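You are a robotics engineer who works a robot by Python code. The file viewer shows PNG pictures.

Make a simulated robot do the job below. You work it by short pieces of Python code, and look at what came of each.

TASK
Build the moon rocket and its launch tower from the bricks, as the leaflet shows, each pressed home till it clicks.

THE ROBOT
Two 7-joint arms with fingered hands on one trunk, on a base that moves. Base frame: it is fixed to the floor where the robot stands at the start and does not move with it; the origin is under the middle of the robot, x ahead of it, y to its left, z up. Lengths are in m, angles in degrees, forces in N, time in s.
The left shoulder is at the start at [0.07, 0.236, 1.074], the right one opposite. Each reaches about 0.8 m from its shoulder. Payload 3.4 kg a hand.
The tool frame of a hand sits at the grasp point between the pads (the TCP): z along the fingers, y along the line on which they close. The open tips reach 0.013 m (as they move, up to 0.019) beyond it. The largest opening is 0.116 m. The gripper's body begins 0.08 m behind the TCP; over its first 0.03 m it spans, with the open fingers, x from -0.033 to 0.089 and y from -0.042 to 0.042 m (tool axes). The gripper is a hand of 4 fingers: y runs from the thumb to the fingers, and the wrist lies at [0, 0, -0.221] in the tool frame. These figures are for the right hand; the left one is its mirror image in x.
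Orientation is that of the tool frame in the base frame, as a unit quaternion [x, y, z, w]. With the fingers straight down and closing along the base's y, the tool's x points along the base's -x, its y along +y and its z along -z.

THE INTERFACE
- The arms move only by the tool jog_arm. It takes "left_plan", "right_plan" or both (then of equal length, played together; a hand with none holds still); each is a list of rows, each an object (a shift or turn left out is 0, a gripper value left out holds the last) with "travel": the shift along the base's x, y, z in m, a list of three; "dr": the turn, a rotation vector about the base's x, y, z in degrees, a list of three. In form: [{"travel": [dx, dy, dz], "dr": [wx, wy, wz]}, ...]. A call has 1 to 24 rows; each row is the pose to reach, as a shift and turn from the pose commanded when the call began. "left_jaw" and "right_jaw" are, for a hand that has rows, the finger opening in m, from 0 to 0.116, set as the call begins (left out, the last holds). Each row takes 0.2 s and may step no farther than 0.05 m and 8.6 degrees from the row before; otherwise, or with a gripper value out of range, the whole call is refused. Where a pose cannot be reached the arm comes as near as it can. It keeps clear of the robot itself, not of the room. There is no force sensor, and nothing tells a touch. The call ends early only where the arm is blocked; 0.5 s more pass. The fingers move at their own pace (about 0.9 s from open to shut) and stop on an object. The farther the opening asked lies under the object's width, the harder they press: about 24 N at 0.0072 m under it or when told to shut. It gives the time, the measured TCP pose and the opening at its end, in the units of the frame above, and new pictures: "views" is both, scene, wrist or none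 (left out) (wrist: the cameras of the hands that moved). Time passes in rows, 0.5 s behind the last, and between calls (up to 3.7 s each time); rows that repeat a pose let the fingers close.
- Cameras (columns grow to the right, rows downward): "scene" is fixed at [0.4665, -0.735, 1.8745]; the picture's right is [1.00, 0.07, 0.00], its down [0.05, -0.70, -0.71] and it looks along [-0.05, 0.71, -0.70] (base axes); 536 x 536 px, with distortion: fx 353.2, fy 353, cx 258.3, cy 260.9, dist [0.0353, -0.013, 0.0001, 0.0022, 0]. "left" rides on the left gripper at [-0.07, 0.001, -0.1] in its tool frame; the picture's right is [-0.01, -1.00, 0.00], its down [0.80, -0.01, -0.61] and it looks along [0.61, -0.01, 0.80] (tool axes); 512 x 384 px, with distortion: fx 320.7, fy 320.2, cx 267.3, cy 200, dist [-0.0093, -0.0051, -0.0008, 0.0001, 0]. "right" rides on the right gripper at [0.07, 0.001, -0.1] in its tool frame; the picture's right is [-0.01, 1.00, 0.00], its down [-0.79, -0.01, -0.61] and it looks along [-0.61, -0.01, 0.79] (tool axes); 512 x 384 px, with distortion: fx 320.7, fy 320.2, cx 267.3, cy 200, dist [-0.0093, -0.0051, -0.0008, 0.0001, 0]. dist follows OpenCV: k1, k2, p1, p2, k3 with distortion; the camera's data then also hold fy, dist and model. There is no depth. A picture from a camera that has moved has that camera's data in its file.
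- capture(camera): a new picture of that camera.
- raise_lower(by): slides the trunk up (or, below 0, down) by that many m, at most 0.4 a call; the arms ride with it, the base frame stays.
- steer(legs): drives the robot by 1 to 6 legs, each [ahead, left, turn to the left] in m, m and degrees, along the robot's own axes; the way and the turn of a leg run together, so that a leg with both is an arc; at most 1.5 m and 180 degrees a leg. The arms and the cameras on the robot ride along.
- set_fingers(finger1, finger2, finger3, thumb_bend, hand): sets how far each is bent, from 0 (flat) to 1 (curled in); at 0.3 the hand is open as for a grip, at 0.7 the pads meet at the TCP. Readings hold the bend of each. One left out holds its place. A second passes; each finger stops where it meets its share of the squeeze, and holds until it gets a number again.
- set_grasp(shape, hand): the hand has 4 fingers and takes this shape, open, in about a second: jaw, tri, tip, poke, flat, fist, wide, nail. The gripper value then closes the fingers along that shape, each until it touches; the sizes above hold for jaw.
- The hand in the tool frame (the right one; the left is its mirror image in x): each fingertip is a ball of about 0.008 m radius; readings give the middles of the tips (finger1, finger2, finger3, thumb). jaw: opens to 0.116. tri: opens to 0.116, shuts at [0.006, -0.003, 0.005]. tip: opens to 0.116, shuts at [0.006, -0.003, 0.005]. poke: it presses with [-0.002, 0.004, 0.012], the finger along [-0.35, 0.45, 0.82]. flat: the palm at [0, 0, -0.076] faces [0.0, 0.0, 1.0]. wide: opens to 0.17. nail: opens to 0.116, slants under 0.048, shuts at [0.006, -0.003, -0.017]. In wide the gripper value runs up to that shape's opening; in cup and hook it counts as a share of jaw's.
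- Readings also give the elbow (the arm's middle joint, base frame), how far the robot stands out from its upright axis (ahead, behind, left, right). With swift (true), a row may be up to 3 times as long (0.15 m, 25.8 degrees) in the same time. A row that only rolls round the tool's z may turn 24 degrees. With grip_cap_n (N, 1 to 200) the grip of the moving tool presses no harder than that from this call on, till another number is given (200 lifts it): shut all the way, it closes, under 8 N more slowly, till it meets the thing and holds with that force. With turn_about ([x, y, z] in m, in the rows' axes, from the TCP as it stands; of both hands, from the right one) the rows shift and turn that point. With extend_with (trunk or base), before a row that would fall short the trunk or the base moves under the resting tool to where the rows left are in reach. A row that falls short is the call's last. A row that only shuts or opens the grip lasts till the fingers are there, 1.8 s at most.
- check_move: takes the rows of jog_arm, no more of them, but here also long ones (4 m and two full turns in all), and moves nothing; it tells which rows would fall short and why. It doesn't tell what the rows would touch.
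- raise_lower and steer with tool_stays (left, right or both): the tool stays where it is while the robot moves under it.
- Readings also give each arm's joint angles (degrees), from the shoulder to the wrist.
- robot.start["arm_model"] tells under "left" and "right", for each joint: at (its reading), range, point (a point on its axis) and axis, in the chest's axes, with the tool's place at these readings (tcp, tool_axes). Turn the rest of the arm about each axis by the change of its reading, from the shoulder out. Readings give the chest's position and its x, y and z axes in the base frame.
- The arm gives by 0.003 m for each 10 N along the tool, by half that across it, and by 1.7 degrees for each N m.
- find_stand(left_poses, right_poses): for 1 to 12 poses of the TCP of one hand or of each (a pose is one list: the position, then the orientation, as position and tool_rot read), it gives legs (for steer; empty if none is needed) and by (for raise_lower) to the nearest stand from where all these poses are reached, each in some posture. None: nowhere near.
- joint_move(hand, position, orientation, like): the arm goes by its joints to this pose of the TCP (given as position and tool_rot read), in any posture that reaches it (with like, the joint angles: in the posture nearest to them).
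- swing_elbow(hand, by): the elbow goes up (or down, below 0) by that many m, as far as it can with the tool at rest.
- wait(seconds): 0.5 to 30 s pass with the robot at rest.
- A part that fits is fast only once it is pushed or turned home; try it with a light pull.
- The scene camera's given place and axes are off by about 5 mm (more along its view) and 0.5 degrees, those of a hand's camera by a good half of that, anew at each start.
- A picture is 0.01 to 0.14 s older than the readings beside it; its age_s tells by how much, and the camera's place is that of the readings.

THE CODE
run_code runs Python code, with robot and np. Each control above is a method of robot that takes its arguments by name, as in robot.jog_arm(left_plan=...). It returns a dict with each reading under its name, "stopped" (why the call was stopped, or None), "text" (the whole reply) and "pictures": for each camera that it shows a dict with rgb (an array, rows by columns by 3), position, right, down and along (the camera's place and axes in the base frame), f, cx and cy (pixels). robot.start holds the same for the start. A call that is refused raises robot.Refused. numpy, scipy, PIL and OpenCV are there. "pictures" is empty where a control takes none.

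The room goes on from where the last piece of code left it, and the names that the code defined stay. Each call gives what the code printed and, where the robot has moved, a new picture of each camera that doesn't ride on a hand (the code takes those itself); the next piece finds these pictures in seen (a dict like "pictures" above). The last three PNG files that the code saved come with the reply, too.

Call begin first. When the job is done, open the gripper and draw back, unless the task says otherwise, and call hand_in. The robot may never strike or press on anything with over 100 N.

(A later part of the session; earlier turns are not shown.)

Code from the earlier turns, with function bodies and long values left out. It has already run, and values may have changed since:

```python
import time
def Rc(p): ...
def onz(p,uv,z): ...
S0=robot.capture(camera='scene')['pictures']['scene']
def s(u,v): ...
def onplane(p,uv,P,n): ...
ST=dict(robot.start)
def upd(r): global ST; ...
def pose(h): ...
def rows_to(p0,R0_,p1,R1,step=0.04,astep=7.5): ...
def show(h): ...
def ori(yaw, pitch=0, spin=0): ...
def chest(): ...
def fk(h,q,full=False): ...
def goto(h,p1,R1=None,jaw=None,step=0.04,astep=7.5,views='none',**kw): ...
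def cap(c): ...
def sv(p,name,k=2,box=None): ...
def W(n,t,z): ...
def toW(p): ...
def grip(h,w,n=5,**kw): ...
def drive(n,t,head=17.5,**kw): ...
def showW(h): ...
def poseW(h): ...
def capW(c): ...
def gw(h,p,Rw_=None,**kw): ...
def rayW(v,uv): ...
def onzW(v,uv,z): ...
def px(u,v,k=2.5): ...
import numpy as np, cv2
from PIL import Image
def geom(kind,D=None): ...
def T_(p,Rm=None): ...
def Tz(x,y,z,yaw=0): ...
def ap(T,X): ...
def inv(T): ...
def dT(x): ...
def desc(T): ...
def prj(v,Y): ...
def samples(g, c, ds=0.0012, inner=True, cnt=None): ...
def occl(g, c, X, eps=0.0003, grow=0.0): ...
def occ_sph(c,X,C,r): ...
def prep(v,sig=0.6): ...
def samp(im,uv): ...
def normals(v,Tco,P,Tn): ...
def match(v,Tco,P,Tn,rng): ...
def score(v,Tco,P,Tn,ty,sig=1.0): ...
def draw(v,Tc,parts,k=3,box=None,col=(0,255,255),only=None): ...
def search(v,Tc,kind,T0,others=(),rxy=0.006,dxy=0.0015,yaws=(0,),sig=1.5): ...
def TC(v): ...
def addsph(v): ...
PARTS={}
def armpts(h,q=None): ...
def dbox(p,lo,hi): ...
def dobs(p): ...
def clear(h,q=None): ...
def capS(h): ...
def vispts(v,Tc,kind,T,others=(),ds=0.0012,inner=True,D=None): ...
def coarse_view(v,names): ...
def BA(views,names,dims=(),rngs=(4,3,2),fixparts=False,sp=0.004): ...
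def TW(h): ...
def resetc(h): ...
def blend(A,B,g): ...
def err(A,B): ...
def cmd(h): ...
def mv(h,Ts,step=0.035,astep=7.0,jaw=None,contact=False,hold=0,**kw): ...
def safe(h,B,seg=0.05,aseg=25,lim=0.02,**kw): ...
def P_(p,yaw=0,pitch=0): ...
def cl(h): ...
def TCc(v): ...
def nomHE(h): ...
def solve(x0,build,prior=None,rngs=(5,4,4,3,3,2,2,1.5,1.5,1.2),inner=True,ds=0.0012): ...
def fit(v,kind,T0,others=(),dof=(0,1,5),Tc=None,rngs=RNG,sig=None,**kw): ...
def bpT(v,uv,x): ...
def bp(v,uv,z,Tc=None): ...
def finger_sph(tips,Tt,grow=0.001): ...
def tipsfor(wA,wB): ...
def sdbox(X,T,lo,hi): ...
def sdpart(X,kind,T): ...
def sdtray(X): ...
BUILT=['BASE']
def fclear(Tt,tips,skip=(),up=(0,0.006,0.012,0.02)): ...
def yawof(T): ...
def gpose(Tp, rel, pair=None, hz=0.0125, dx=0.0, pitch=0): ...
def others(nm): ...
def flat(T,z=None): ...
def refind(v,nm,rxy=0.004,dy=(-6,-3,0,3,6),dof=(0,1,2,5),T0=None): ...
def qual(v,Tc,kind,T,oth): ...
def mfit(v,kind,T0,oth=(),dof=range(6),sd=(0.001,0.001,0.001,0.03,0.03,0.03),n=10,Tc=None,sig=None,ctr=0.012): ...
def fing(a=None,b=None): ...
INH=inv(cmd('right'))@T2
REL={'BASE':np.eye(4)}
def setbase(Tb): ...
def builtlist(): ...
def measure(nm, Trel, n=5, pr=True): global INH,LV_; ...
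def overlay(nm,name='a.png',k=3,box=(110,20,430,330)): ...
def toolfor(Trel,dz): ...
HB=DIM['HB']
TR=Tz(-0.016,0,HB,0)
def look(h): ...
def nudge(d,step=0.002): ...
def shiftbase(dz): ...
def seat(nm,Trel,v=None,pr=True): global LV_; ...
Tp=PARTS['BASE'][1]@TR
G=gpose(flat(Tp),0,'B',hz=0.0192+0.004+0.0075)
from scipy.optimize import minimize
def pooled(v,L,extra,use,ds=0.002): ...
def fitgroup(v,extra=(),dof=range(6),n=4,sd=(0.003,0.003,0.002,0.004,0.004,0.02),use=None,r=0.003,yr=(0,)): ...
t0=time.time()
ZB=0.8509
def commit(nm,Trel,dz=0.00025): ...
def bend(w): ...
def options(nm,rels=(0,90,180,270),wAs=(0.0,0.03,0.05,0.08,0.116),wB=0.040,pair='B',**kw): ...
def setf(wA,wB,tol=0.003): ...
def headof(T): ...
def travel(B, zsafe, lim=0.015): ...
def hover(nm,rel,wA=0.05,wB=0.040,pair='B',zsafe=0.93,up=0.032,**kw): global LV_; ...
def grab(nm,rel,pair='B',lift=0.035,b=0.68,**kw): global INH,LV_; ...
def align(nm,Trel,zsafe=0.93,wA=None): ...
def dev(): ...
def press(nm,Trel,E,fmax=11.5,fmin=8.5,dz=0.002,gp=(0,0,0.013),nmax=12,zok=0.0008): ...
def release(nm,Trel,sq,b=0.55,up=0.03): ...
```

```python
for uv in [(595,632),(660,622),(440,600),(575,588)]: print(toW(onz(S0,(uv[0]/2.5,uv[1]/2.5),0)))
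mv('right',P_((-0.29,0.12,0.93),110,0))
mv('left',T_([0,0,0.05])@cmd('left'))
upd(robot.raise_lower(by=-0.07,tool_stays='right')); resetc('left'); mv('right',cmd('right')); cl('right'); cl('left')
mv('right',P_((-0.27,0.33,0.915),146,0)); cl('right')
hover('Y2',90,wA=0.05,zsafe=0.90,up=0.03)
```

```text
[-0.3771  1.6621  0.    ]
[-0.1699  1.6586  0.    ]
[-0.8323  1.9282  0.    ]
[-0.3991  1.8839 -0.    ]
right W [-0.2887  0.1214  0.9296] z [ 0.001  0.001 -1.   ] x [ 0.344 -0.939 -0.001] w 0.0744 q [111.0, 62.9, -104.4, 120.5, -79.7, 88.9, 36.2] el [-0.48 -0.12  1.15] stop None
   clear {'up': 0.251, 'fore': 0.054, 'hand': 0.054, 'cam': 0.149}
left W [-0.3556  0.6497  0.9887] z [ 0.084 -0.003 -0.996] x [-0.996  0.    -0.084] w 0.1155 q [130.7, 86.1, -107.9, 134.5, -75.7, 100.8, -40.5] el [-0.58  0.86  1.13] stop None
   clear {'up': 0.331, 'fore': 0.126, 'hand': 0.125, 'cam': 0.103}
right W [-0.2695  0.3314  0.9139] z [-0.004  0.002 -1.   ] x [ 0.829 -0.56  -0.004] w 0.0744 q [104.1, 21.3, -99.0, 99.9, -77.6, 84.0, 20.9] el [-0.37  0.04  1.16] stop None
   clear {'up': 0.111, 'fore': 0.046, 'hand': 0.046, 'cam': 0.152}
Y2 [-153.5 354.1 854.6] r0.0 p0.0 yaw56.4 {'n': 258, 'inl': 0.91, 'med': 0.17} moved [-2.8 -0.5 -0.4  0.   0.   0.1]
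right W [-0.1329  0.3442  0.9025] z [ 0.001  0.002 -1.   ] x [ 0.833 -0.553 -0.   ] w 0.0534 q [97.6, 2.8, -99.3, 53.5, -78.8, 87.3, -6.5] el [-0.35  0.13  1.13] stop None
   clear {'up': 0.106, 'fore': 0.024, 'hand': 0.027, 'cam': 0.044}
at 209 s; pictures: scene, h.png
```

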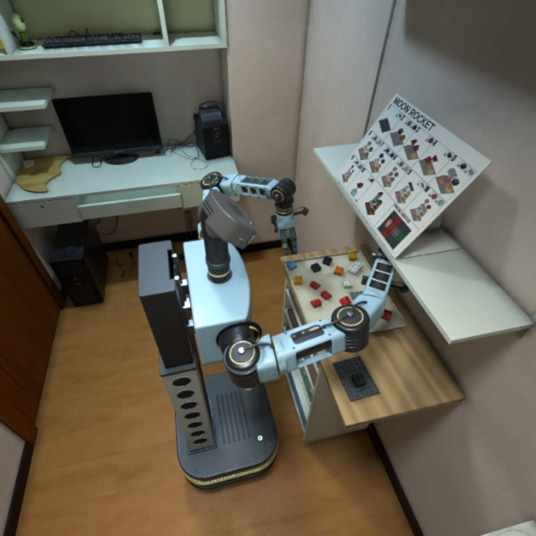

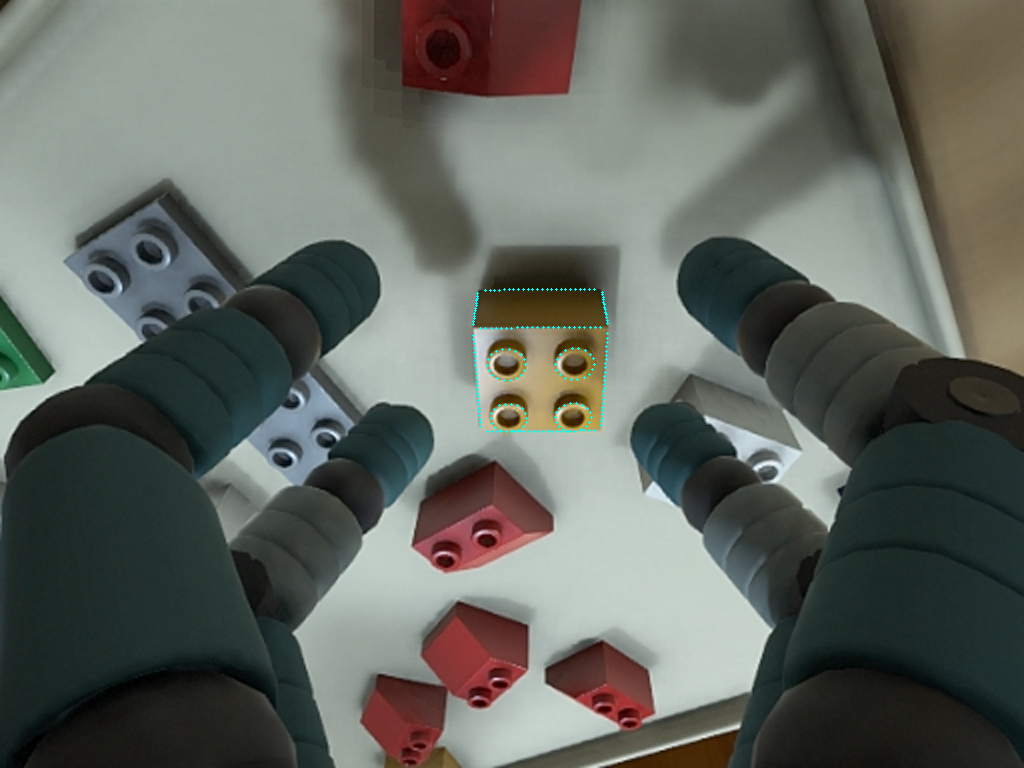

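```python
grab('Y2',90,lift=0.034)
def out_from_shelf():
    A=cmd('right'); 
    if A[0,3]>-0.27: B=A.copy(); B[0,3]=-0.275; safe('right',B,seg=0.08,lim=0.012)
out_from_shelf()
TR=Tz(0.048,0,HB,-90)
E=align('Y2',TR,wA=0.116)
```

```text
at grasp [ 0.9 -1.4 -0.3  0.1 -0.   0. ] [ 1.9  0.2  1.   0.   0.  -0.1] 0.86
  tips [[34.3, 4.6], [22.6, 5.8], [-21.4, 5.3], [-34.8, 5.3]] [0.52, 0.6, 0.6, 0.52]
  tips [[34.3, 4.6], [18.6, 6.7], [-18.2, 7.0], [-34.8, 5.3]] [0.52, 0.62, 0.62, 0.52]
  held [-18.9 -0.1 18.1] r179.9 p0.3 yaw-90.0 {'n': 227, 'inl': 0.91, 'med': 0.13, 'sd': [0.1, 0.2, 0.3, 5.6, 8.6, 6.0], 'q': 4.78}
  tips [[50.9, 6.3], [18.6, 6.7], [-18.2, 7.0], [-64.2, 5.4]] [0.4, 0.62, 0.62, 0.31]
  off [-0.2 -0.8 16.0] r-0.0 p-0.2 yaw-0.0 | inhand [-18.4 -0.1 17.8] r179.8 p0.2 yaw-90.1 0.92 | base [-281.7 127.3 851.0] r0.3 p0.0 yaw92.3 0.77
  off [-0.5 0.3 8.8] r0.0 p0.1 yaw0.0 | inhand [-18.3 -0.1 17.8] r179.8 p-0.0 yaw-90.1 0.91 | base [-281.3 127.0 850.3] r0.4 p0.1 yaw92.4 0.78
  off [0.2 -0.1 5.4] r0.0 p0.1 yaw0.0 | inhand [-18.4 -0.1 17.8] r179.8 p-0.0 yaw-90.1 0.92 | base [-281.6 127.1 850.7] r0.4 p0.1 yaw92.3 0.76
at 226 s; pictures: scene, g.png, p.png
```

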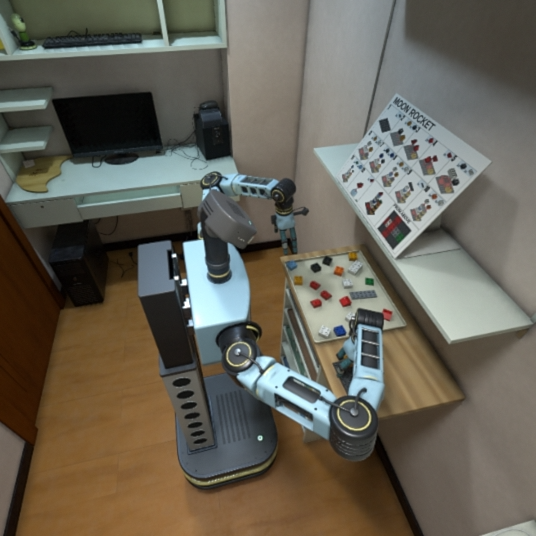

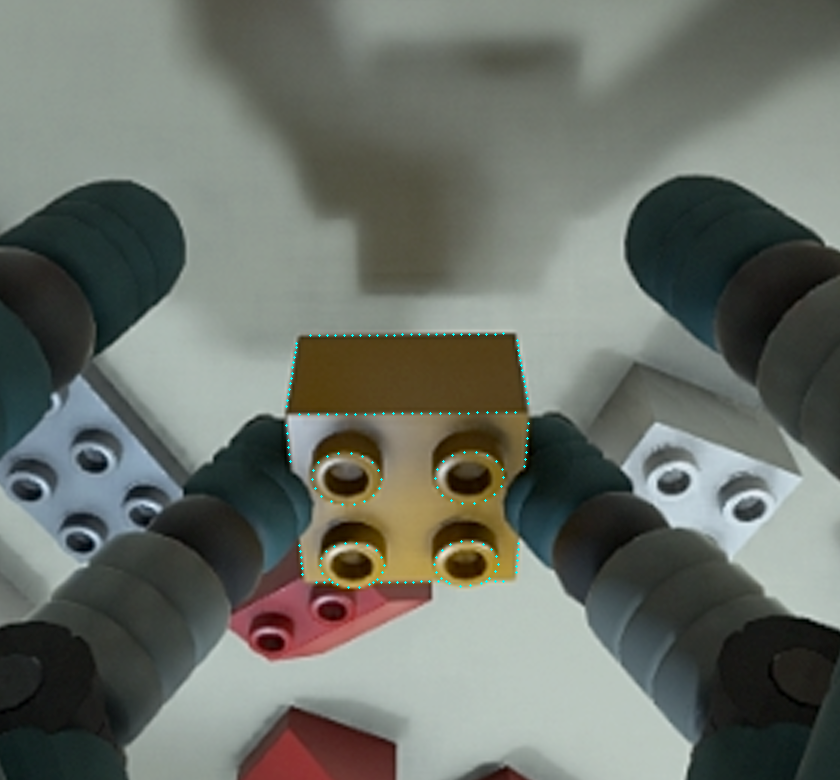

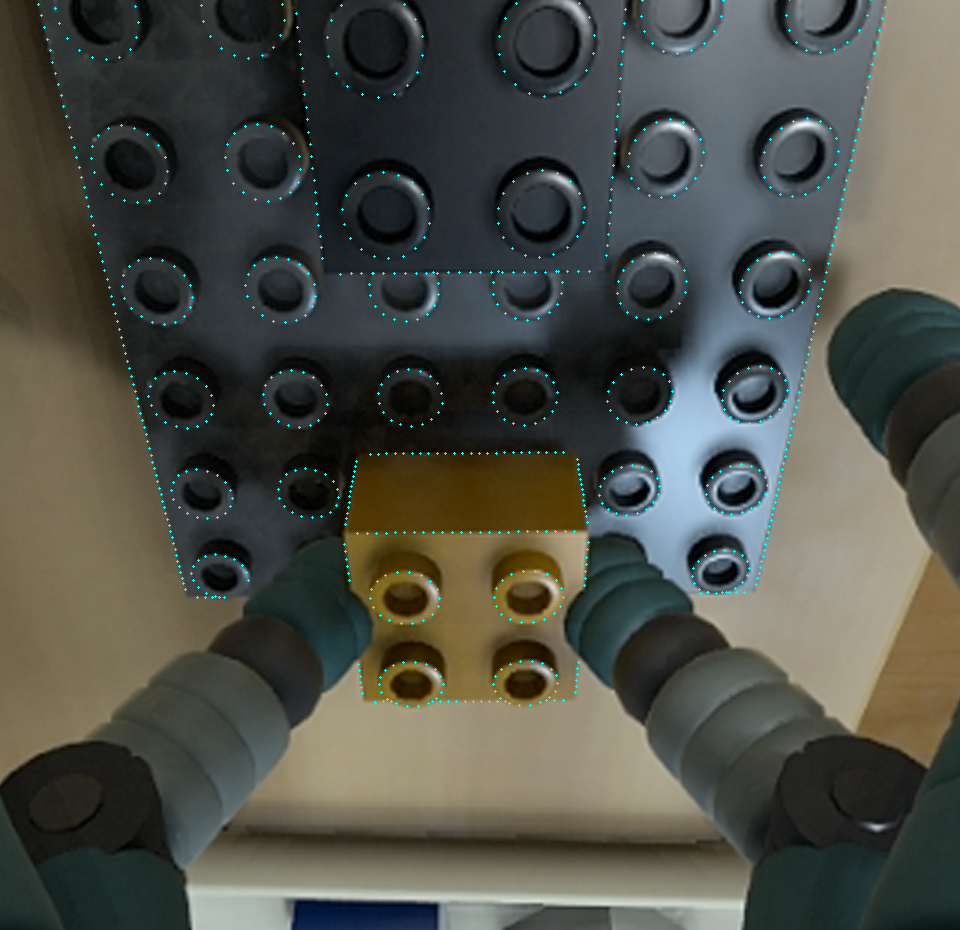

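```python
fing(0.3,None)
E,sq=press('Y2',TR,E)
```

```text
tips [[60.6, 4.4], [18.6, 6.7], [-18.2, 7.0], [-65.7, 3.9]] [0.33, 0.62, 0.62, 0.31]
   press [0.0 -0.7 4.4] r-0.9 p-0.0 yaw-0.1 give 0.8 / 0.7 slip 0.3
   press [0.1 -0.6 4.1] r-0.4 p-0.2 yaw-0.1 give 2.3 / 1.2 slip 0.5
   press [0.0 -0.7 3.7] r-2.6 p-0.1 yaw-0.2 give 2.9 / 3.4 slip 1.4
   press [0.1 -0.6 2.8] r-5.5 p-0.2 yaw-0.2 give 3.6 / 4.2 slip 1.6
   press [0.1 -0.7 2.6] r-6.6 p-0.1 yaw-0.3 give 5.2 / 5.9 slip 1.9
   press [0.1 -0.5 1.0] r-1.7 p-0.1 yaw-0.2 give 5.3 / 5.4 slip 2.0
   press [0.0 -0.5 0.9] r-1.0 p0.0 yaw-0.2 give 7.1 / 7.3 slip 2.1
   press [0.0 -0.6 0.9] r-0.8 p0.0 yaw-0.2 give 8.8 / 9.1 slip 2.3
   press [0.1 -0.5 0.7] r-0.5 p-0.2 yaw-0.1 give 10.3 / 10.1 slip 2.6
at 233 s; pictures: scene, p.png
```

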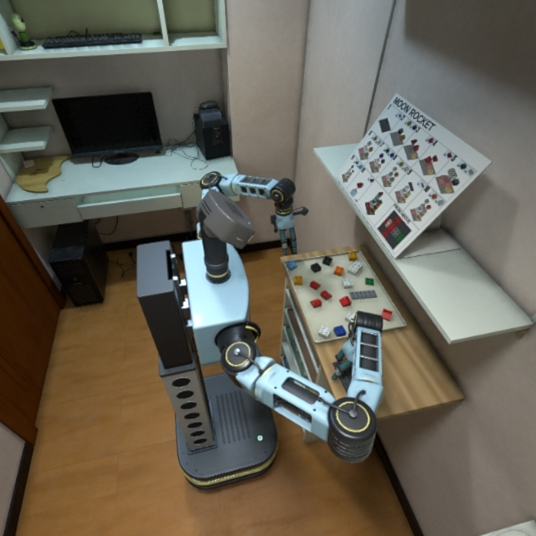

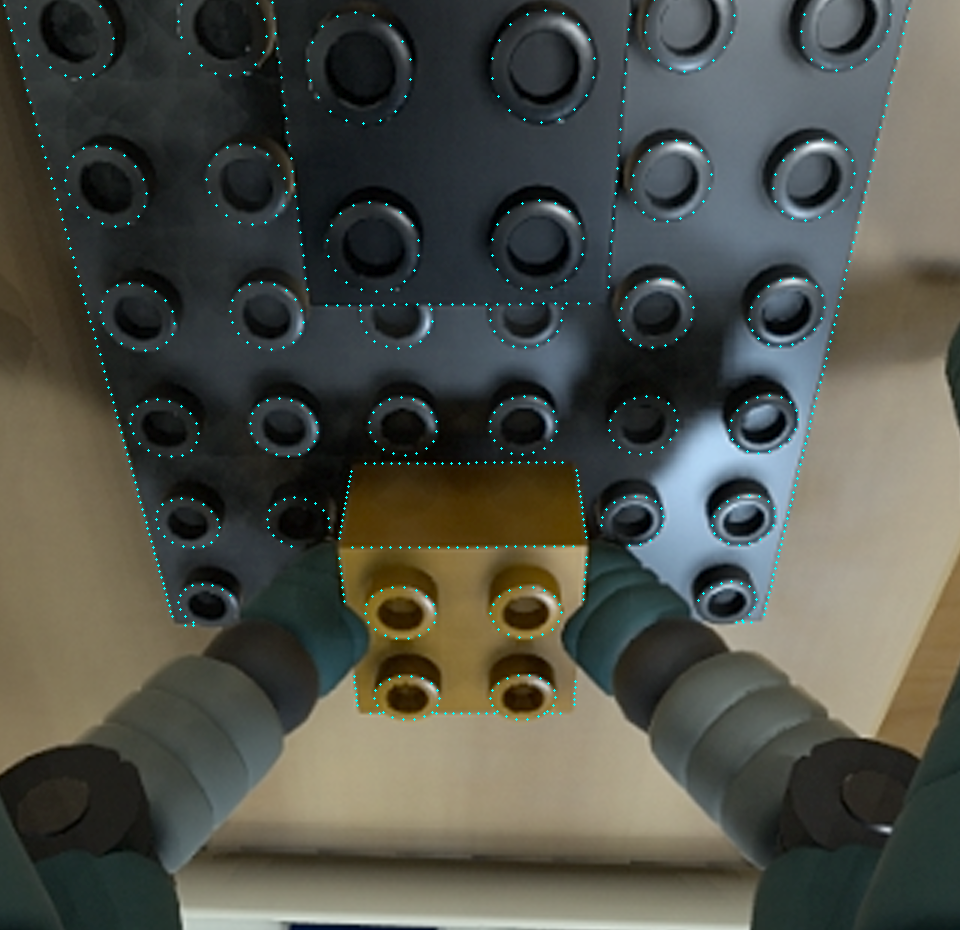

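```python
def toppress(nm,Trel,head=None,at=(0,0),force=10.5,wA=0.09,h=None):
    k=PARTS[nm][0]; Tp=flat(PARTS['BASE'][1])@Trel; h=(geom(k)['h']+0.0115) if h is None else h
    head=headof(cmd('right')) if head is None else head
    G=gpose(flat(Tp@T_([at[0],at[1],0])),head-yawof(Tp),'B',hz=h)
    if cmd('right')[2,3]<G[2,3]+0.007: U=cmd('right'); U[2,3]=G[2,3]+0.008; mv('right',U,contact=True,step=0.01)
    mv('right',T_([0,0,0.008])@G,contact=True,step=0.01); setf(wA,0.0,0.002)
    e0=mv('right',T_([0,0,0.003])@G,contact=True,step=0.005); e=nudge([0,0,-0.008],0.003); tot=0.005; log=[e[2]]
    while e[2]<force and tot<0.022:
        d=np.clip(force+0.5-e[2],1.5,4)/1000; e=nudge([0,0,-d]); tot+=d; log.append(e[2])
    print('   top press',np.round(log,1),'travel %.1f'%(tot*1000),e.round(1))
    mv('right',T_([0,0,0.008])@G,contact=True,step=0.005)
def check(nm,Trel,w=0.07):
    fing(bend(0.1),bend(w)); setbase(flat(PARTS['BASE'][1],ZB)); E=seat(nm,Trel); overlay(nm,'r.png'); return E
release('Y2',TR,sq); toppress('Y2',TR); check('Y2',TR); commit('Y2',TR)
for nm in ['R1','R2','R3','R4','R5']: options(nm,rels=(0,180),dx=0.002,hz=0.012)
```

```text
tips [[66.2, 5.0], [18.7, 3.9], [-19.4, 4.0], [-65.7, 3.9]] [0.3, 0.63, 0.62, 0.31]
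  seat Y2 [0.1 -0.4 0.8] r-0.1 p-0.0 yaw0.2 0.94 | base [-278.6 128.0 851.7] r0.2 p0.0 yaw90.7 0.77
   top press [ 5.7  9.5 11.1] travel 10.5 [-1.5  0.  11.1  0.6 -0.2  0.1]
  tips [[58.5, 5.5], [41.9, 5.5], [-42.4, 4.7], [-58.5, 5.1]] [0.35, 0.47, 0.47, 0.35]
  seat Y2 [0.1 -0.3 0.8] r0.1 p-0.2 yaw-0.0 0.95 | base [-278.4 127.8 851.0] r0.3 p0.0 yaw90.7 0.78
R1 rel 0 head 279 [(0.0, ('R3', 2.4)), (0.03, ('R3', 1.3)), (0.05, ('R3', -1.9)), (0.08, ('tray', -7.1)), (0.116, ('R3', -3.3))]
R1 rel 180 head 99 [(0.0, ('R3', 2.4)), (0.03, ('R3', 2.4)), (0.05, ('R3', 2.4)), (0.08, ('R3', 2.4)), (0.116, ('tray', -7.4))]
R2 rel 0 head 2 [(0.0, ('R3', 10.3)), (0.03, ('R3', 1.5)), (0.05, ('R3', -4.3)), (0.08, ('R3', -4.2)), (0.116, ('W2', -5.6))]
R2 rel 180 head 182 [(0.0, ('GP', -5.2)), (0.03, ('GP', -4.2)), (0.05, ('GP', -5.9)), (0.08, ('GP', 3.3)), (0.116, ('W3', -12.0))]
R3 rel 0 head 205 [(0.0, ('R4', 3.1)), (0.03, ('R4', 3.1)), (0.05, ('R4', 3.1)), (0.08, ('R2', -6.5)), (0.116, ('R2', -14.8))]
R3 rel 180 head 25 [(0.0, ('R1', -6.3)), (0.03, ('R1', -2.1)), (0.05, ('R4', 3.1)), (0.08, ('R4', 3.1)), (0.116, ('R4', 3.1))]
R4 rel 0 head 215 [(0.0, ('R3', 4.4)), (0.03, ('R3', 4.4)), (0.05, ('R3', 4.4)), (0.08, ('R3', 4.4)), (0.116, ('R3', 4.4))]
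R4 rel 180 head 35 [(0.0, ('R3', 4.4)), (0.03, ('R3', 4.4)), (0.05, ('Y1', 1.7)), (0.08, ('Y1', -6.2)), (0.116, ('Y1', -11.6))]
R5 rel 0 head 49 [(0.0, ('W2', 51.8)), (0.03, ('tray', -1.0)), (0.05, ('tray', -6.6)), (0.08, ('tray', -3.6)), (0.116, ('W2', 23.5))]
R5 rel 180 head 229 [(0.0, ('tray', 1.6)), (0.03, ('tray', -7.7)), (0.05, ('tray', -4.7)), (0.08, ('GP', 19.7)), (0.116, ('GP', 9.9))]
at 245 s; pictures: scene, r.png
```

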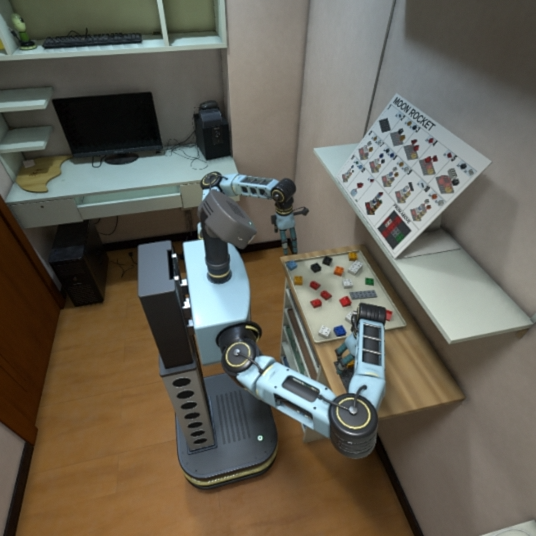

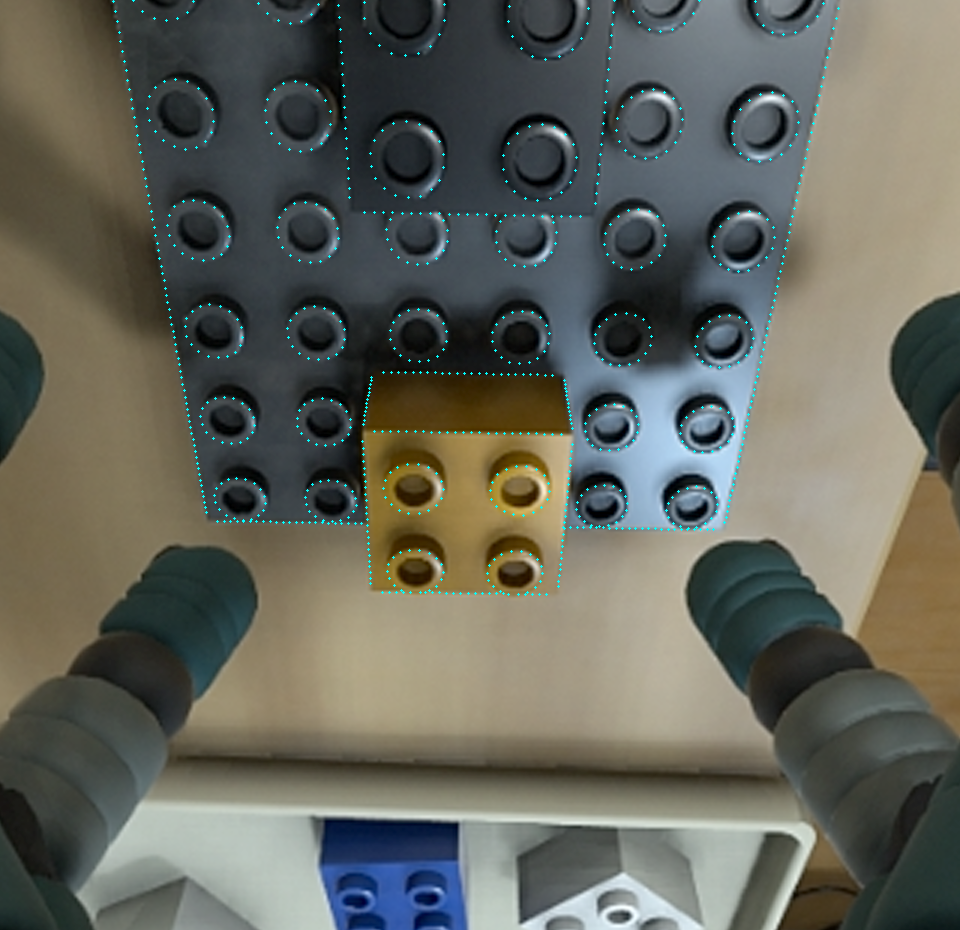

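```python
def openB(y=0.027,b=None):
    b=bend(2*(y+0.003-0.008)) if b is None else b
    for i in range(5):
        upd(robot.set_fingers(hand='right',finger2=b,finger3=b)); t=np.array(ST['right_fingertips'])
        if min(t[1,1],-t[2,1])>y-0.001: break
    print('   opened',i+1,(t[1:3,1]*1000).round(1))
    if min(t[1,1],-t[2,1])<y-0.002: raise RuntimeError('not open')
def release(nm,Trel,sq,y=0.027,up=0.03):
    nudge([0,0,max(sq-2.0,0)/1000],0.004); setbase(flat(PARTS['BASE'][1],ZB-0.0015)); openB(y)
    mv('right',T_([0,0,up])@cmd('right'),step=0.008,contact=True); setbase(flat(PARTS['BASE'][1],ZB)); E=seat(nm,Trel); overlay(nm,'r.png'); return E
def seat(nm,Trel,v=None,pr=True):
    global LV_
    v=v or look('right'); k=PARTS[nm][0]; keep=nm in BUILT
    if keep: BUILT.remove(nm)
    try:
        Tb,i2=fitgroup(v,[(k,PARTS['BASE'][1]@Trel)],yr=(-1.5,0,1.5)); setbase(Tb)
        Th,i1=mfit(v,k,Tb@Trel,builtlist(),n=6,sd=(0.0005,0.0005,0.001,0.015,0.015,0.01),sig=(0.001,0.001,0.004,0.05,0.05,0.02))
        T2,i3=mfit(v,k,Tb@Trel,builtlist(),dof=(2,3,4),n=4,sd=(0,0,0.001,0.015,0.015,0),sig=(0.004,0.05,0.05),ctr=0.0)
    finally:
        if keep: BUILT.append(nm)
    PARTS[nm][1]=Th; E=inv(Tb@Trel)@Th; E2=inv(Tb@Trel)@T2; LV_=v
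    if pr: print('  seat',nm,desc(E),i1['inl'],'| xy fixed',desc(E2),i3['inl'],'| base',desc(Tb),i2['inl'])
    return E2
seat('Y2',TR,v=LV_); commit('Y2',TR)
mv('right',P_((-0.30,0.17,0.96),100,0))
def moveb(n,t,**kw):
    drive(n,t,**kw); resetc('right'); resetc('left')
    for i in range(3): mv('right',T_([0,0,0.002*(-1)**i])@cmd('right'))
moveb(-0.69,0.45); cl('right')
hover('R4',0,wA=0.05,dx=0.002,hz=0.0125)
```

```text
seat Y2 [0.2 -0.3 0.9] r0.1 p-0.2 yaw-0.0 0.94 | xy fixed [0.0 0.0 0.6] r0.4 p0.3 yaw0.0 0.92 | base [-278.4 127.8 851.0] r0.3 p0.0 yaw90.7 0.78
base [-0.6944  0.447   0.    ] 17.2 None
right W [-0.299   0.2708  0.9614] z [-0.001  0.002 -1.   ] x [ 0.171 -0.985 -0.002] w 0.1027 q [115.7, 54.4, -102.7, 120.5, -73.1, 89.7, 54.4] el [-0.46  0.01  1.17] stop None
   clear {'up': 0.199, 'fore': 0.053, 'hand': 0.053, 'cam': 0.133}
R4 [-272.2 507.5 855.5] r0.0 p0.0 yaw-145.0 {'n': 208, 'inl': 0.95, 'med': 0.14} moved [ 0.3 -1.2  0.5  0.   0.  -0.1]
right W [-0.2594  0.5185  0.9047] z [-0.     0.002 -1.   ] x [0.818 0.575 0.001] w 0.0551 q [98.8, 3.2, -95.5, 82.1, -80.8, 86.1, -46.9] el [-0.35  0.23  1.14] stop None
   clear {'up': 0.102, 'fore': 0.047, 'hand': 0.047, 'cam': 0.162}
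at 259 s; pictures: scene, h.png
```

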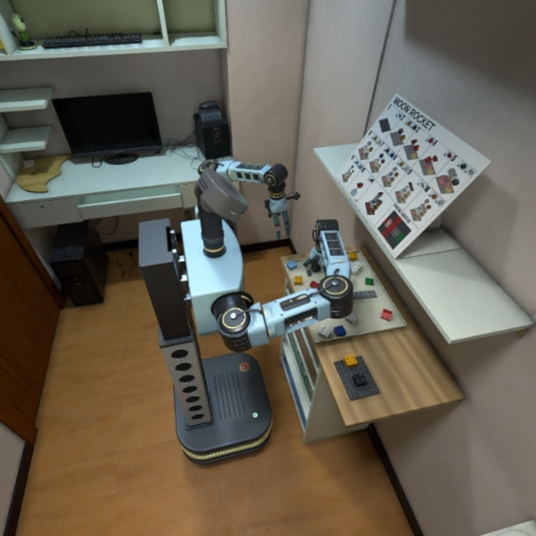

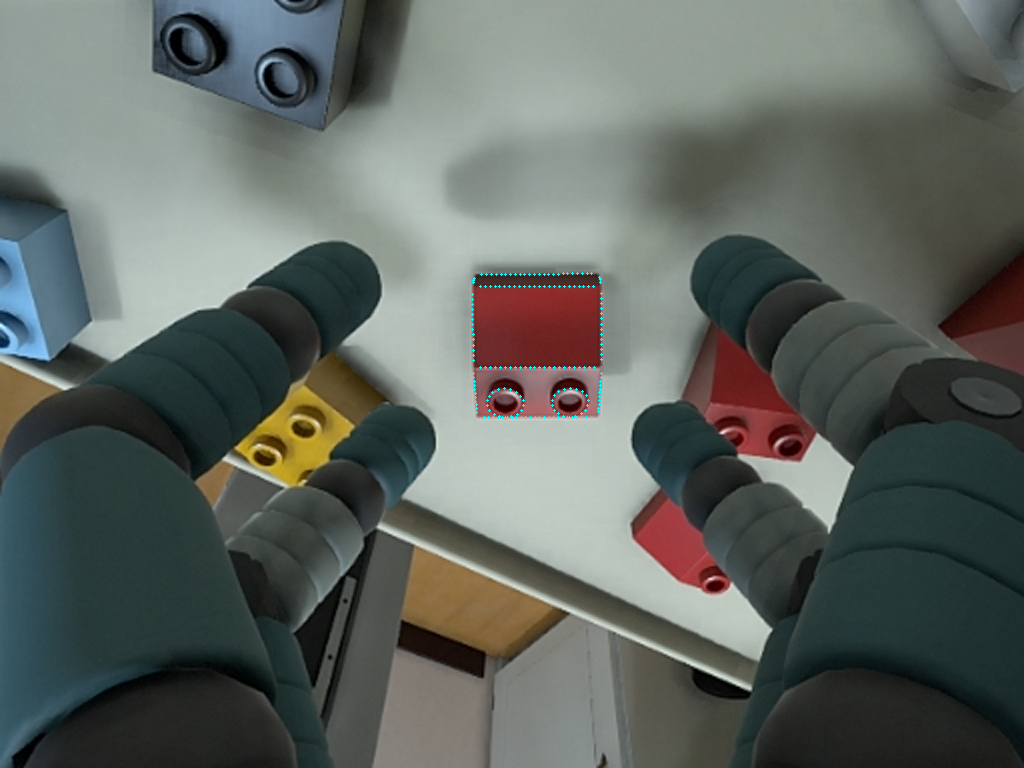

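```python
grab('R4',0,dx=0.002,hz=0.0125)
def wideA(w=0.116):
    for i in range(3):
        upd(robot.set_fingers(hand='right',finger1=bend(w),thumb_bend=bend(w))); t=np.array(ST['right_fingertips'])
        if min(t[0,1],-t[3,1])>w/2+0.004: break
def align2(nm,Trel,side,zsafe=0.94,wA=None,hs=(0.028,0.016,0.008)):
    off=lambda s:T_([side[0]*s,side[1]*s,0])@Trel
    travel(T_([0,0,0.01])@toolfor(off(1),hs[0]),zsafe)
    if wA is not None: wideA(wA)
    for h in hs:
        mv('right',toolfor(off(1),h),step=0.005,contact=True); E=measure(nm,Trel)
    for s in (0.25,0.1,0.1):
        mv('right',toolfor(off(s),0.006),step=0.004,contact=True); E=measure(nm,Trel)
        if s<0.2 and np.abs(E[:2,3]).max()<0.0005: break
    overlay(nm,'p.png'); return E
TR=Tz(-0.048,0,HB,0)
E=align2('R4',TR,(-0.002,0),wA=0.116)
```

```text
at grasp [ 0.1  1.  -0.1  0.1  0.   0. ] [-0.8 -0.  -0.1 -0.   0.  -0.1] 0.93
  tips [[33.6, 5.0], [22.2, 5.3], [-23.0, 5.4], [-34.9, 3.7]] [0.52, 0.6, 0.6, 0.52]
  tips [[33.6, 5.0], [18.6, 6.7], [-19.0, 7.1], [-34.9, 3.7]] [0.52, 0.62, 0.62, 0.52]
  held [-17.0 -0.2 17.1] r-180.0 p-0.1 yaw180.0 {'n': 174, 'inl': 0.94, 'med': 0.16, 'sd': [0.2, 0.1, 0.3, 17.2, 11.2, 12.3], 'q': 5.11}
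  off [-1.8 -0.2 29.3] r-0.2 p-0.9 yaw0.1 | inhand [-16.9 -0.3 16.8] r179.8 p1.2 yaw-179.9 0.91 | base [-278.3 127.7 850.3] r0.0 p-0.4 yaw90.5 0.78
  off [-2.1 -0.3 16.0] r-0.5 p-0.1 yaw-0.3 | inhand [-16.6 -0.4 16.6] r179.3 p0.9 yaw-179.5 0.87 | base [-278.4 127.5 850.1] r0.0 p-0.0 yaw90.4 0.79
  off [-2.3 -0.0 7.9] r0.1 p0.4 yaw-0.1 | inhand [-16.4 -0.4 16.4] r179.4 p0.6 yaw-179.8 0.9 | base [-278.7 127.6 850.5] r-0.0 p-0.2 yaw90.8 0.79
  off [-0.3 -0.1 5.7] r0.1 p-0.3 yaw-0.3 | inhand [-16.5 -0.4 16.4] r179.4 p0.9 yaw-179.6 0.9 | base [-279.0 127.5 850.8] r-0.1 p-0.2 yaw91.0 0.8
  off [-0.4 -0.0 5.3] r0.2 p-0.2 yaw-0.1 | inhand [-16.4 -0.3 16.4] r179.6 p0.8 yaw-179.8 0.9 | base [-279.3 127.5 851.3] r-0.2 p0.1 yaw91.3 0.78
at 283 s; pictures: scene, g.png, p.png
```

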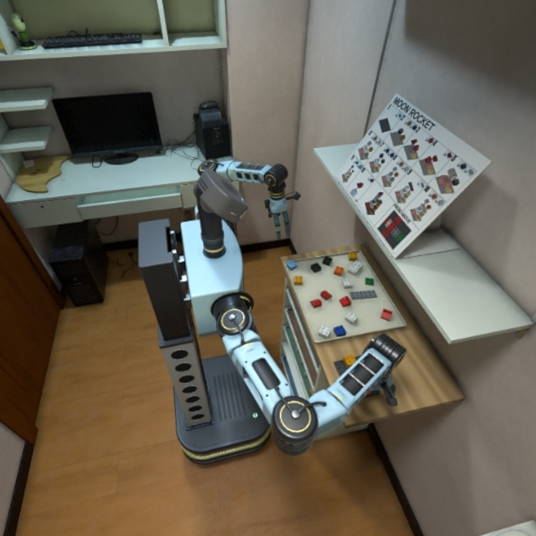

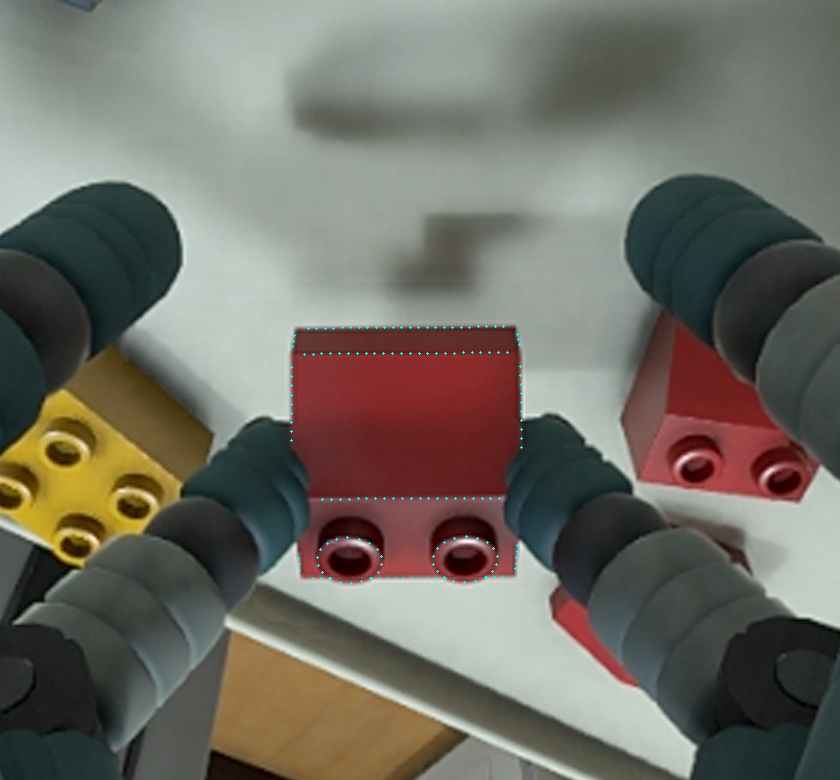

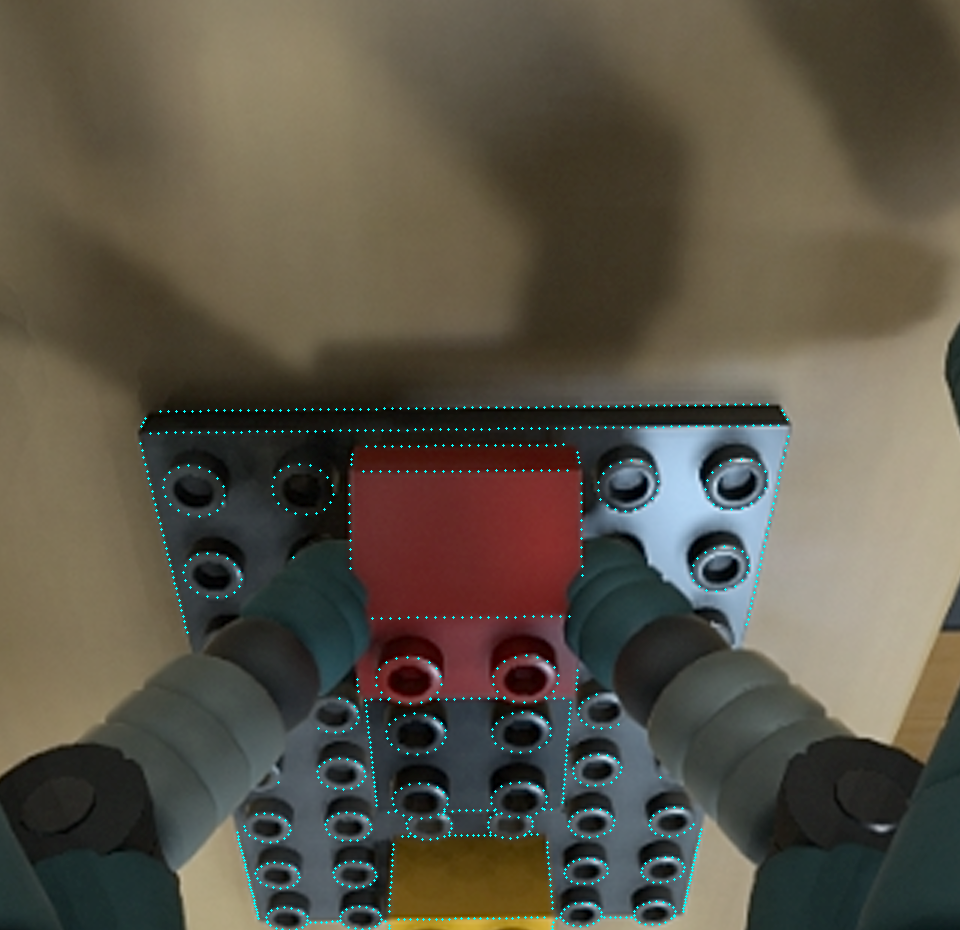

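```python
E,sq=press('R4',TR,E)
```

```text
press [-0.7 -0.2 5.1] r-0.4 p0.2 yaw0.2 give 1.7 / 1.1 slip -0.0
   press [-0.8 -0.2 4.7] r-0.5 p1.3 yaw-0.2 give 2.8 / 2.4 slip 0.4
   press [-0.9 -0.2 4.4] r-1.0 p1.5 yaw-0.5 give 3.6 / 4.3 slip 1.4
   press [-0.9 -0.1 4.2] r-0.5 p2.1 yaw-0.2 give 5.4 / 4.0 slip 1.4
   press [-0.8 -0.2 3.9] r-0.6 p1.5 yaw-0.5 give 6.8 / 6.3 slip 1.8
   press [-0.6 -0.2 3.5] r-0.3 p1.4 yaw-0.2 give 8.3 / 7.8 slip 2.1
   press [-0.9 -0.1 3.5] r-0.2 p2.1 yaw-0.1 give 10.1 / 9.3 slip 2.3
   press [-0.6 -0.1 3.2] r-0.1 p1.0 yaw0.1 give 11.8 / 10.8 slip 2.5
at 288 s; pictures: scene, p.png
```

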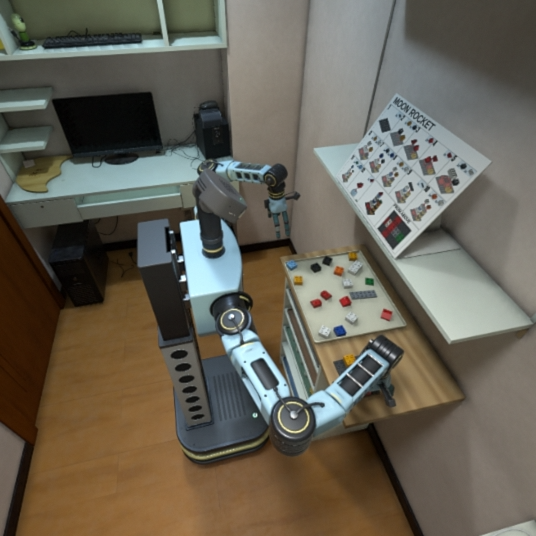

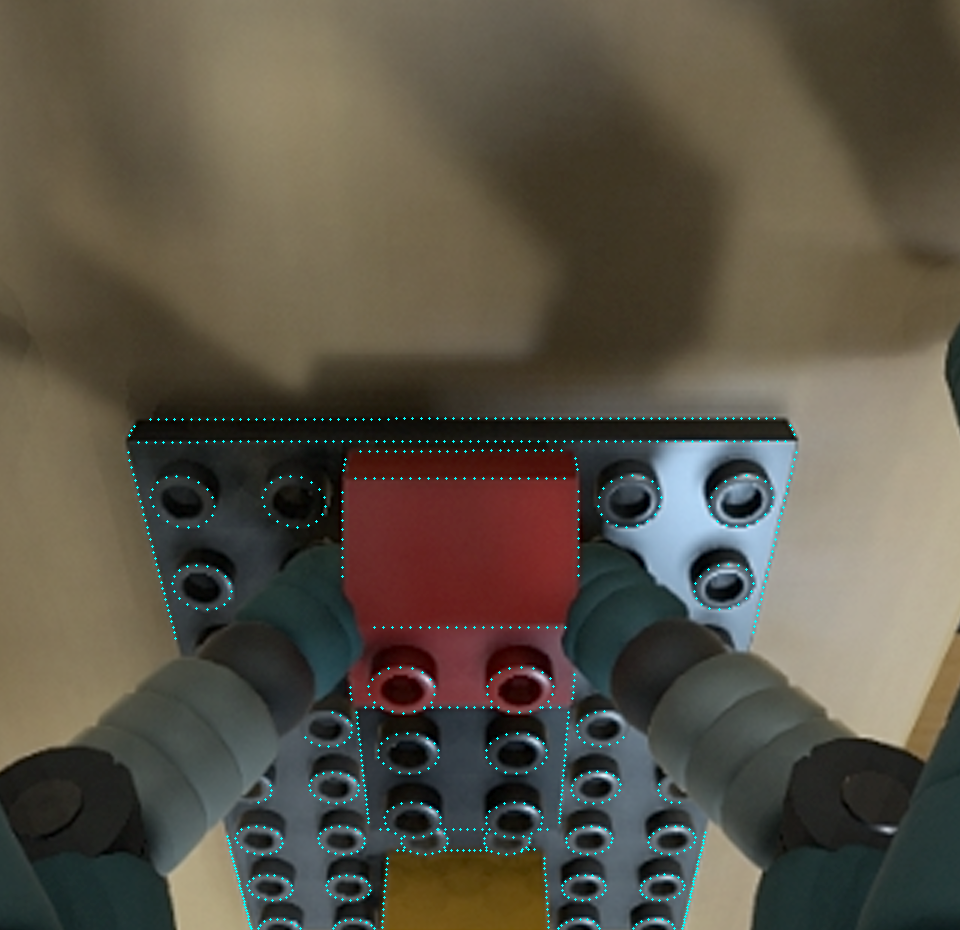

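```python
print(dev().round(1),desc(PARTS['BASE'][1]),ST['right_fingertips'])
def step(nm,Trel,d,n=3):
    e=dev(); e2=nudge(d); setbase(T_([0,0,-np.clip(e2[2]-e[2],min(0,-d[2]*1000),max(0,-d[2]*1000))/1000])@PARTS['BASE'][1])
    E=measure(nm,Trel,n=n,pr=False); print('  ',np.round(np.array(d)*1000,1),desc(E),'dev',e2.round(1),'base',desc(PARTS['BASE'][1]),'inh',desc(INH)); return E
for i in range(4):
    E=step('R4',TR,[-0.001,0,0])
    if E[2,3]<0.0018: break
overlay('R4','p.png')
```

```text
[-0.1 -0.3 10.8  0.8 -0.6 -0.2] [-279.2 130.1 839.5] r0.6 p0.5 yaw91.0 [[0.0187, 0.0661, 0.0055], [-0.0187, 0.0167, 0.0051], [-0.0188, -0.0173, 0.0044], [0.0187, -0.0661, 0.0042]]
   [-1.  0.  0.] [-0.8 -0.1 3.2] r-0.5 p1.8 yaw-0.4 dev [-0.4  0.4 10.7  1.  -0.6 -0.2] base [-279.5 129.1 839.7] r0.7 p0.6 yaw91.0 inh [-15.2 -0.7 13.7] r179.7 p-1.7 yaw-179.3
   [-1.  0.  0.] [-0.7 -0.1 3.1] r-0.4 p1.4 yaw-0.2 dev [-0.4  1.4 10.6  1.  -0.6 -0.1] base [-279.5 128.1 839.6] r0.6 p0.7 yaw91.0 inh [-15.4 -0.7 13.7] r179.7 p-1.4 yaw-179.4
   [-1.  0.  0.] [-0.7 -0.1 3.2] r-0.4 p1.4 yaw-0.3 dev [-0.4  2.4 10.6  1.  -0.6 -0.1] base [-279.5 127.1 839.7] r0.6 p0.7 yaw91.0 inh [-15.3 -0.7 13.7] r179.7 p-1.4 yaw-179.4
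   [-1.  0.  0.] [-0.9 -0.1 3.2] r-0.0 p1.7 yaw0.0 dev [-0.3  3.3 10.6  0.9 -0.5 -0. ] base [-279.5 126.2 839.7] r0.6 p0.8 yaw90.9 inh [-15.2 -0.5 13.6] r-179.9 p-1.7 yaw-179.6
at 289 s; pictures: scene, p.png
```

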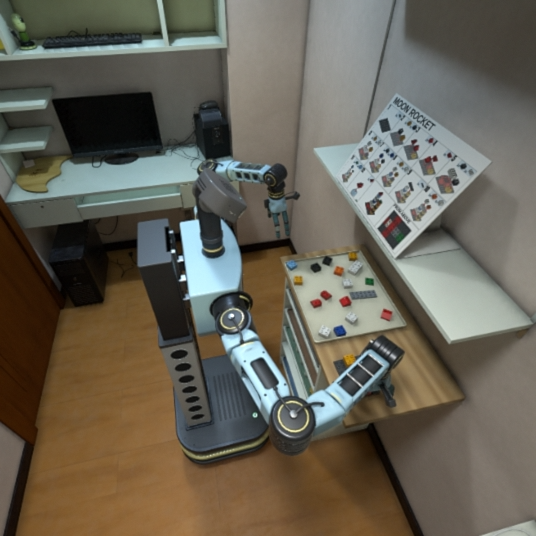

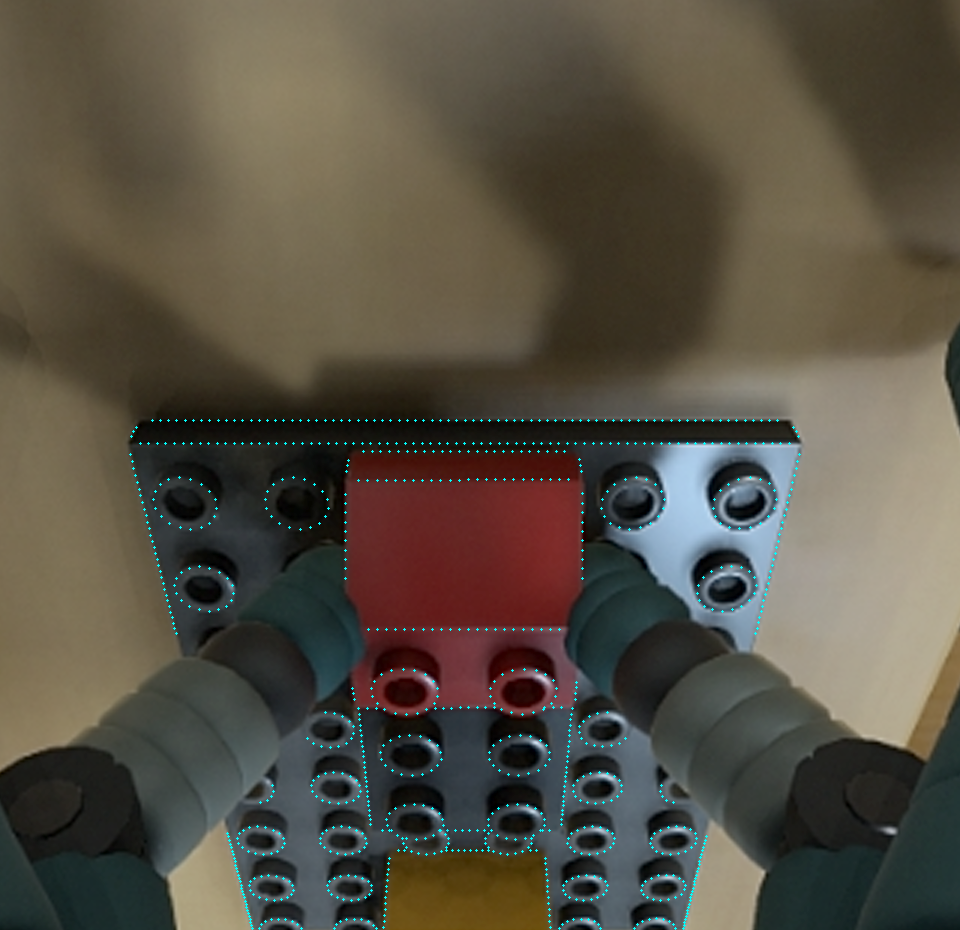

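```python
nudge([0.002,0,0.009],0.003); setbase(Tz(-0.2793,0.128,ZB-0.0015,91.0)); openB(0.026)
E=seat('R4',TR)
def regrip(nm,hz,dx=0.0,rel=None,b=0.68):
    global INH
    Tp=PARTS[nm][1]; rel=90*round((headof(cmd('right'))-yawof(Tp))/90)
    G=gpose(flat(Tp),rel,'B',hz=hz,dx=dx); mv('right',G,contact=True,step=0.003)
    E=seat(nm,TR); Tp=PARTS[nm][1]; G=gpose(flat(Tp),rel,'B',hz=hz,dx=dx)
    if np.abs(err(cmd('right'),G)[:3]).max()>0.5: mv('right',G,contact=True,step=0.003)
    fing(None,0.615); fing(None,b); INH=inv(cmd('right'))@Tp
    return measure(nm,TR)
E=regrip('R4',0.0158,0.0005)
E,sq=press('R4',TR,E,zok=0.0013)
```

```text
opened 1 [ 29.4 -27.9]
  seat R4 [-0.6 -0.1 3.0] r0.5 p1.0 yaw0.6 0.82 | xy fixed [0.0 0.0 2.5] r0.4 p-0.0 yaw-0.0 0.78 | base [-280.3 129.0 850.4] r0.2 p0.0 yaw90.5 0.79
  seat R4 [-0.5 -0.1 3.0] r-0.0 p0.6 yaw0.3 0.84 | xy fixed [0.0 0.0 2.6] r0.3 p-0.1 yaw-0.0 0.71 | base [-279.6 129.6 851.1] r0.1 p-0.2 yaw90.2 0.8
  tips [[66.1, 5.5], [22.4, 4.5], [-22.1, 5.9], [-66.1, 4.2]] [0.3, 0.6, 0.6, 0.31]
  tips [[66.1, 5.5], [22.0, 6.2], [-22.7, 7.3], [-66.1, 4.2]] [0.3, 0.6, 0.6, 0.31]
  off [-0.7 -0.0 3.1] r0.3 p1.2 yaw0.2 | inhand [-18.4 0.2 22.0] r-179.5 p-1.1 yaw179.7 0.85 | base [-279.9 129.5 849.2] r0.2 p-0.1 yaw90.6 0.78
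   press [-0.8 -0.1 3.2] r-0.0 p1.2 yaw0.1 give 1.7 / 3.2 slip 0.3
   press [-0.6 -0.1 3.0] r0.1 p1.0 yaw0.2 give 2.1 / 2.9 slip 1.8
   press [-0.4 -0.1 2.9] r-0.2 p0.5 yaw-0.1 give 2.6 / 2.9 slip 3.2
   press [-0.8 -0.1 3.2] r-0.2 p1.2 yaw-0.1 give 2.7 / 3.2 slip 5.5
at 298 s; pictures: scene, p.png
```

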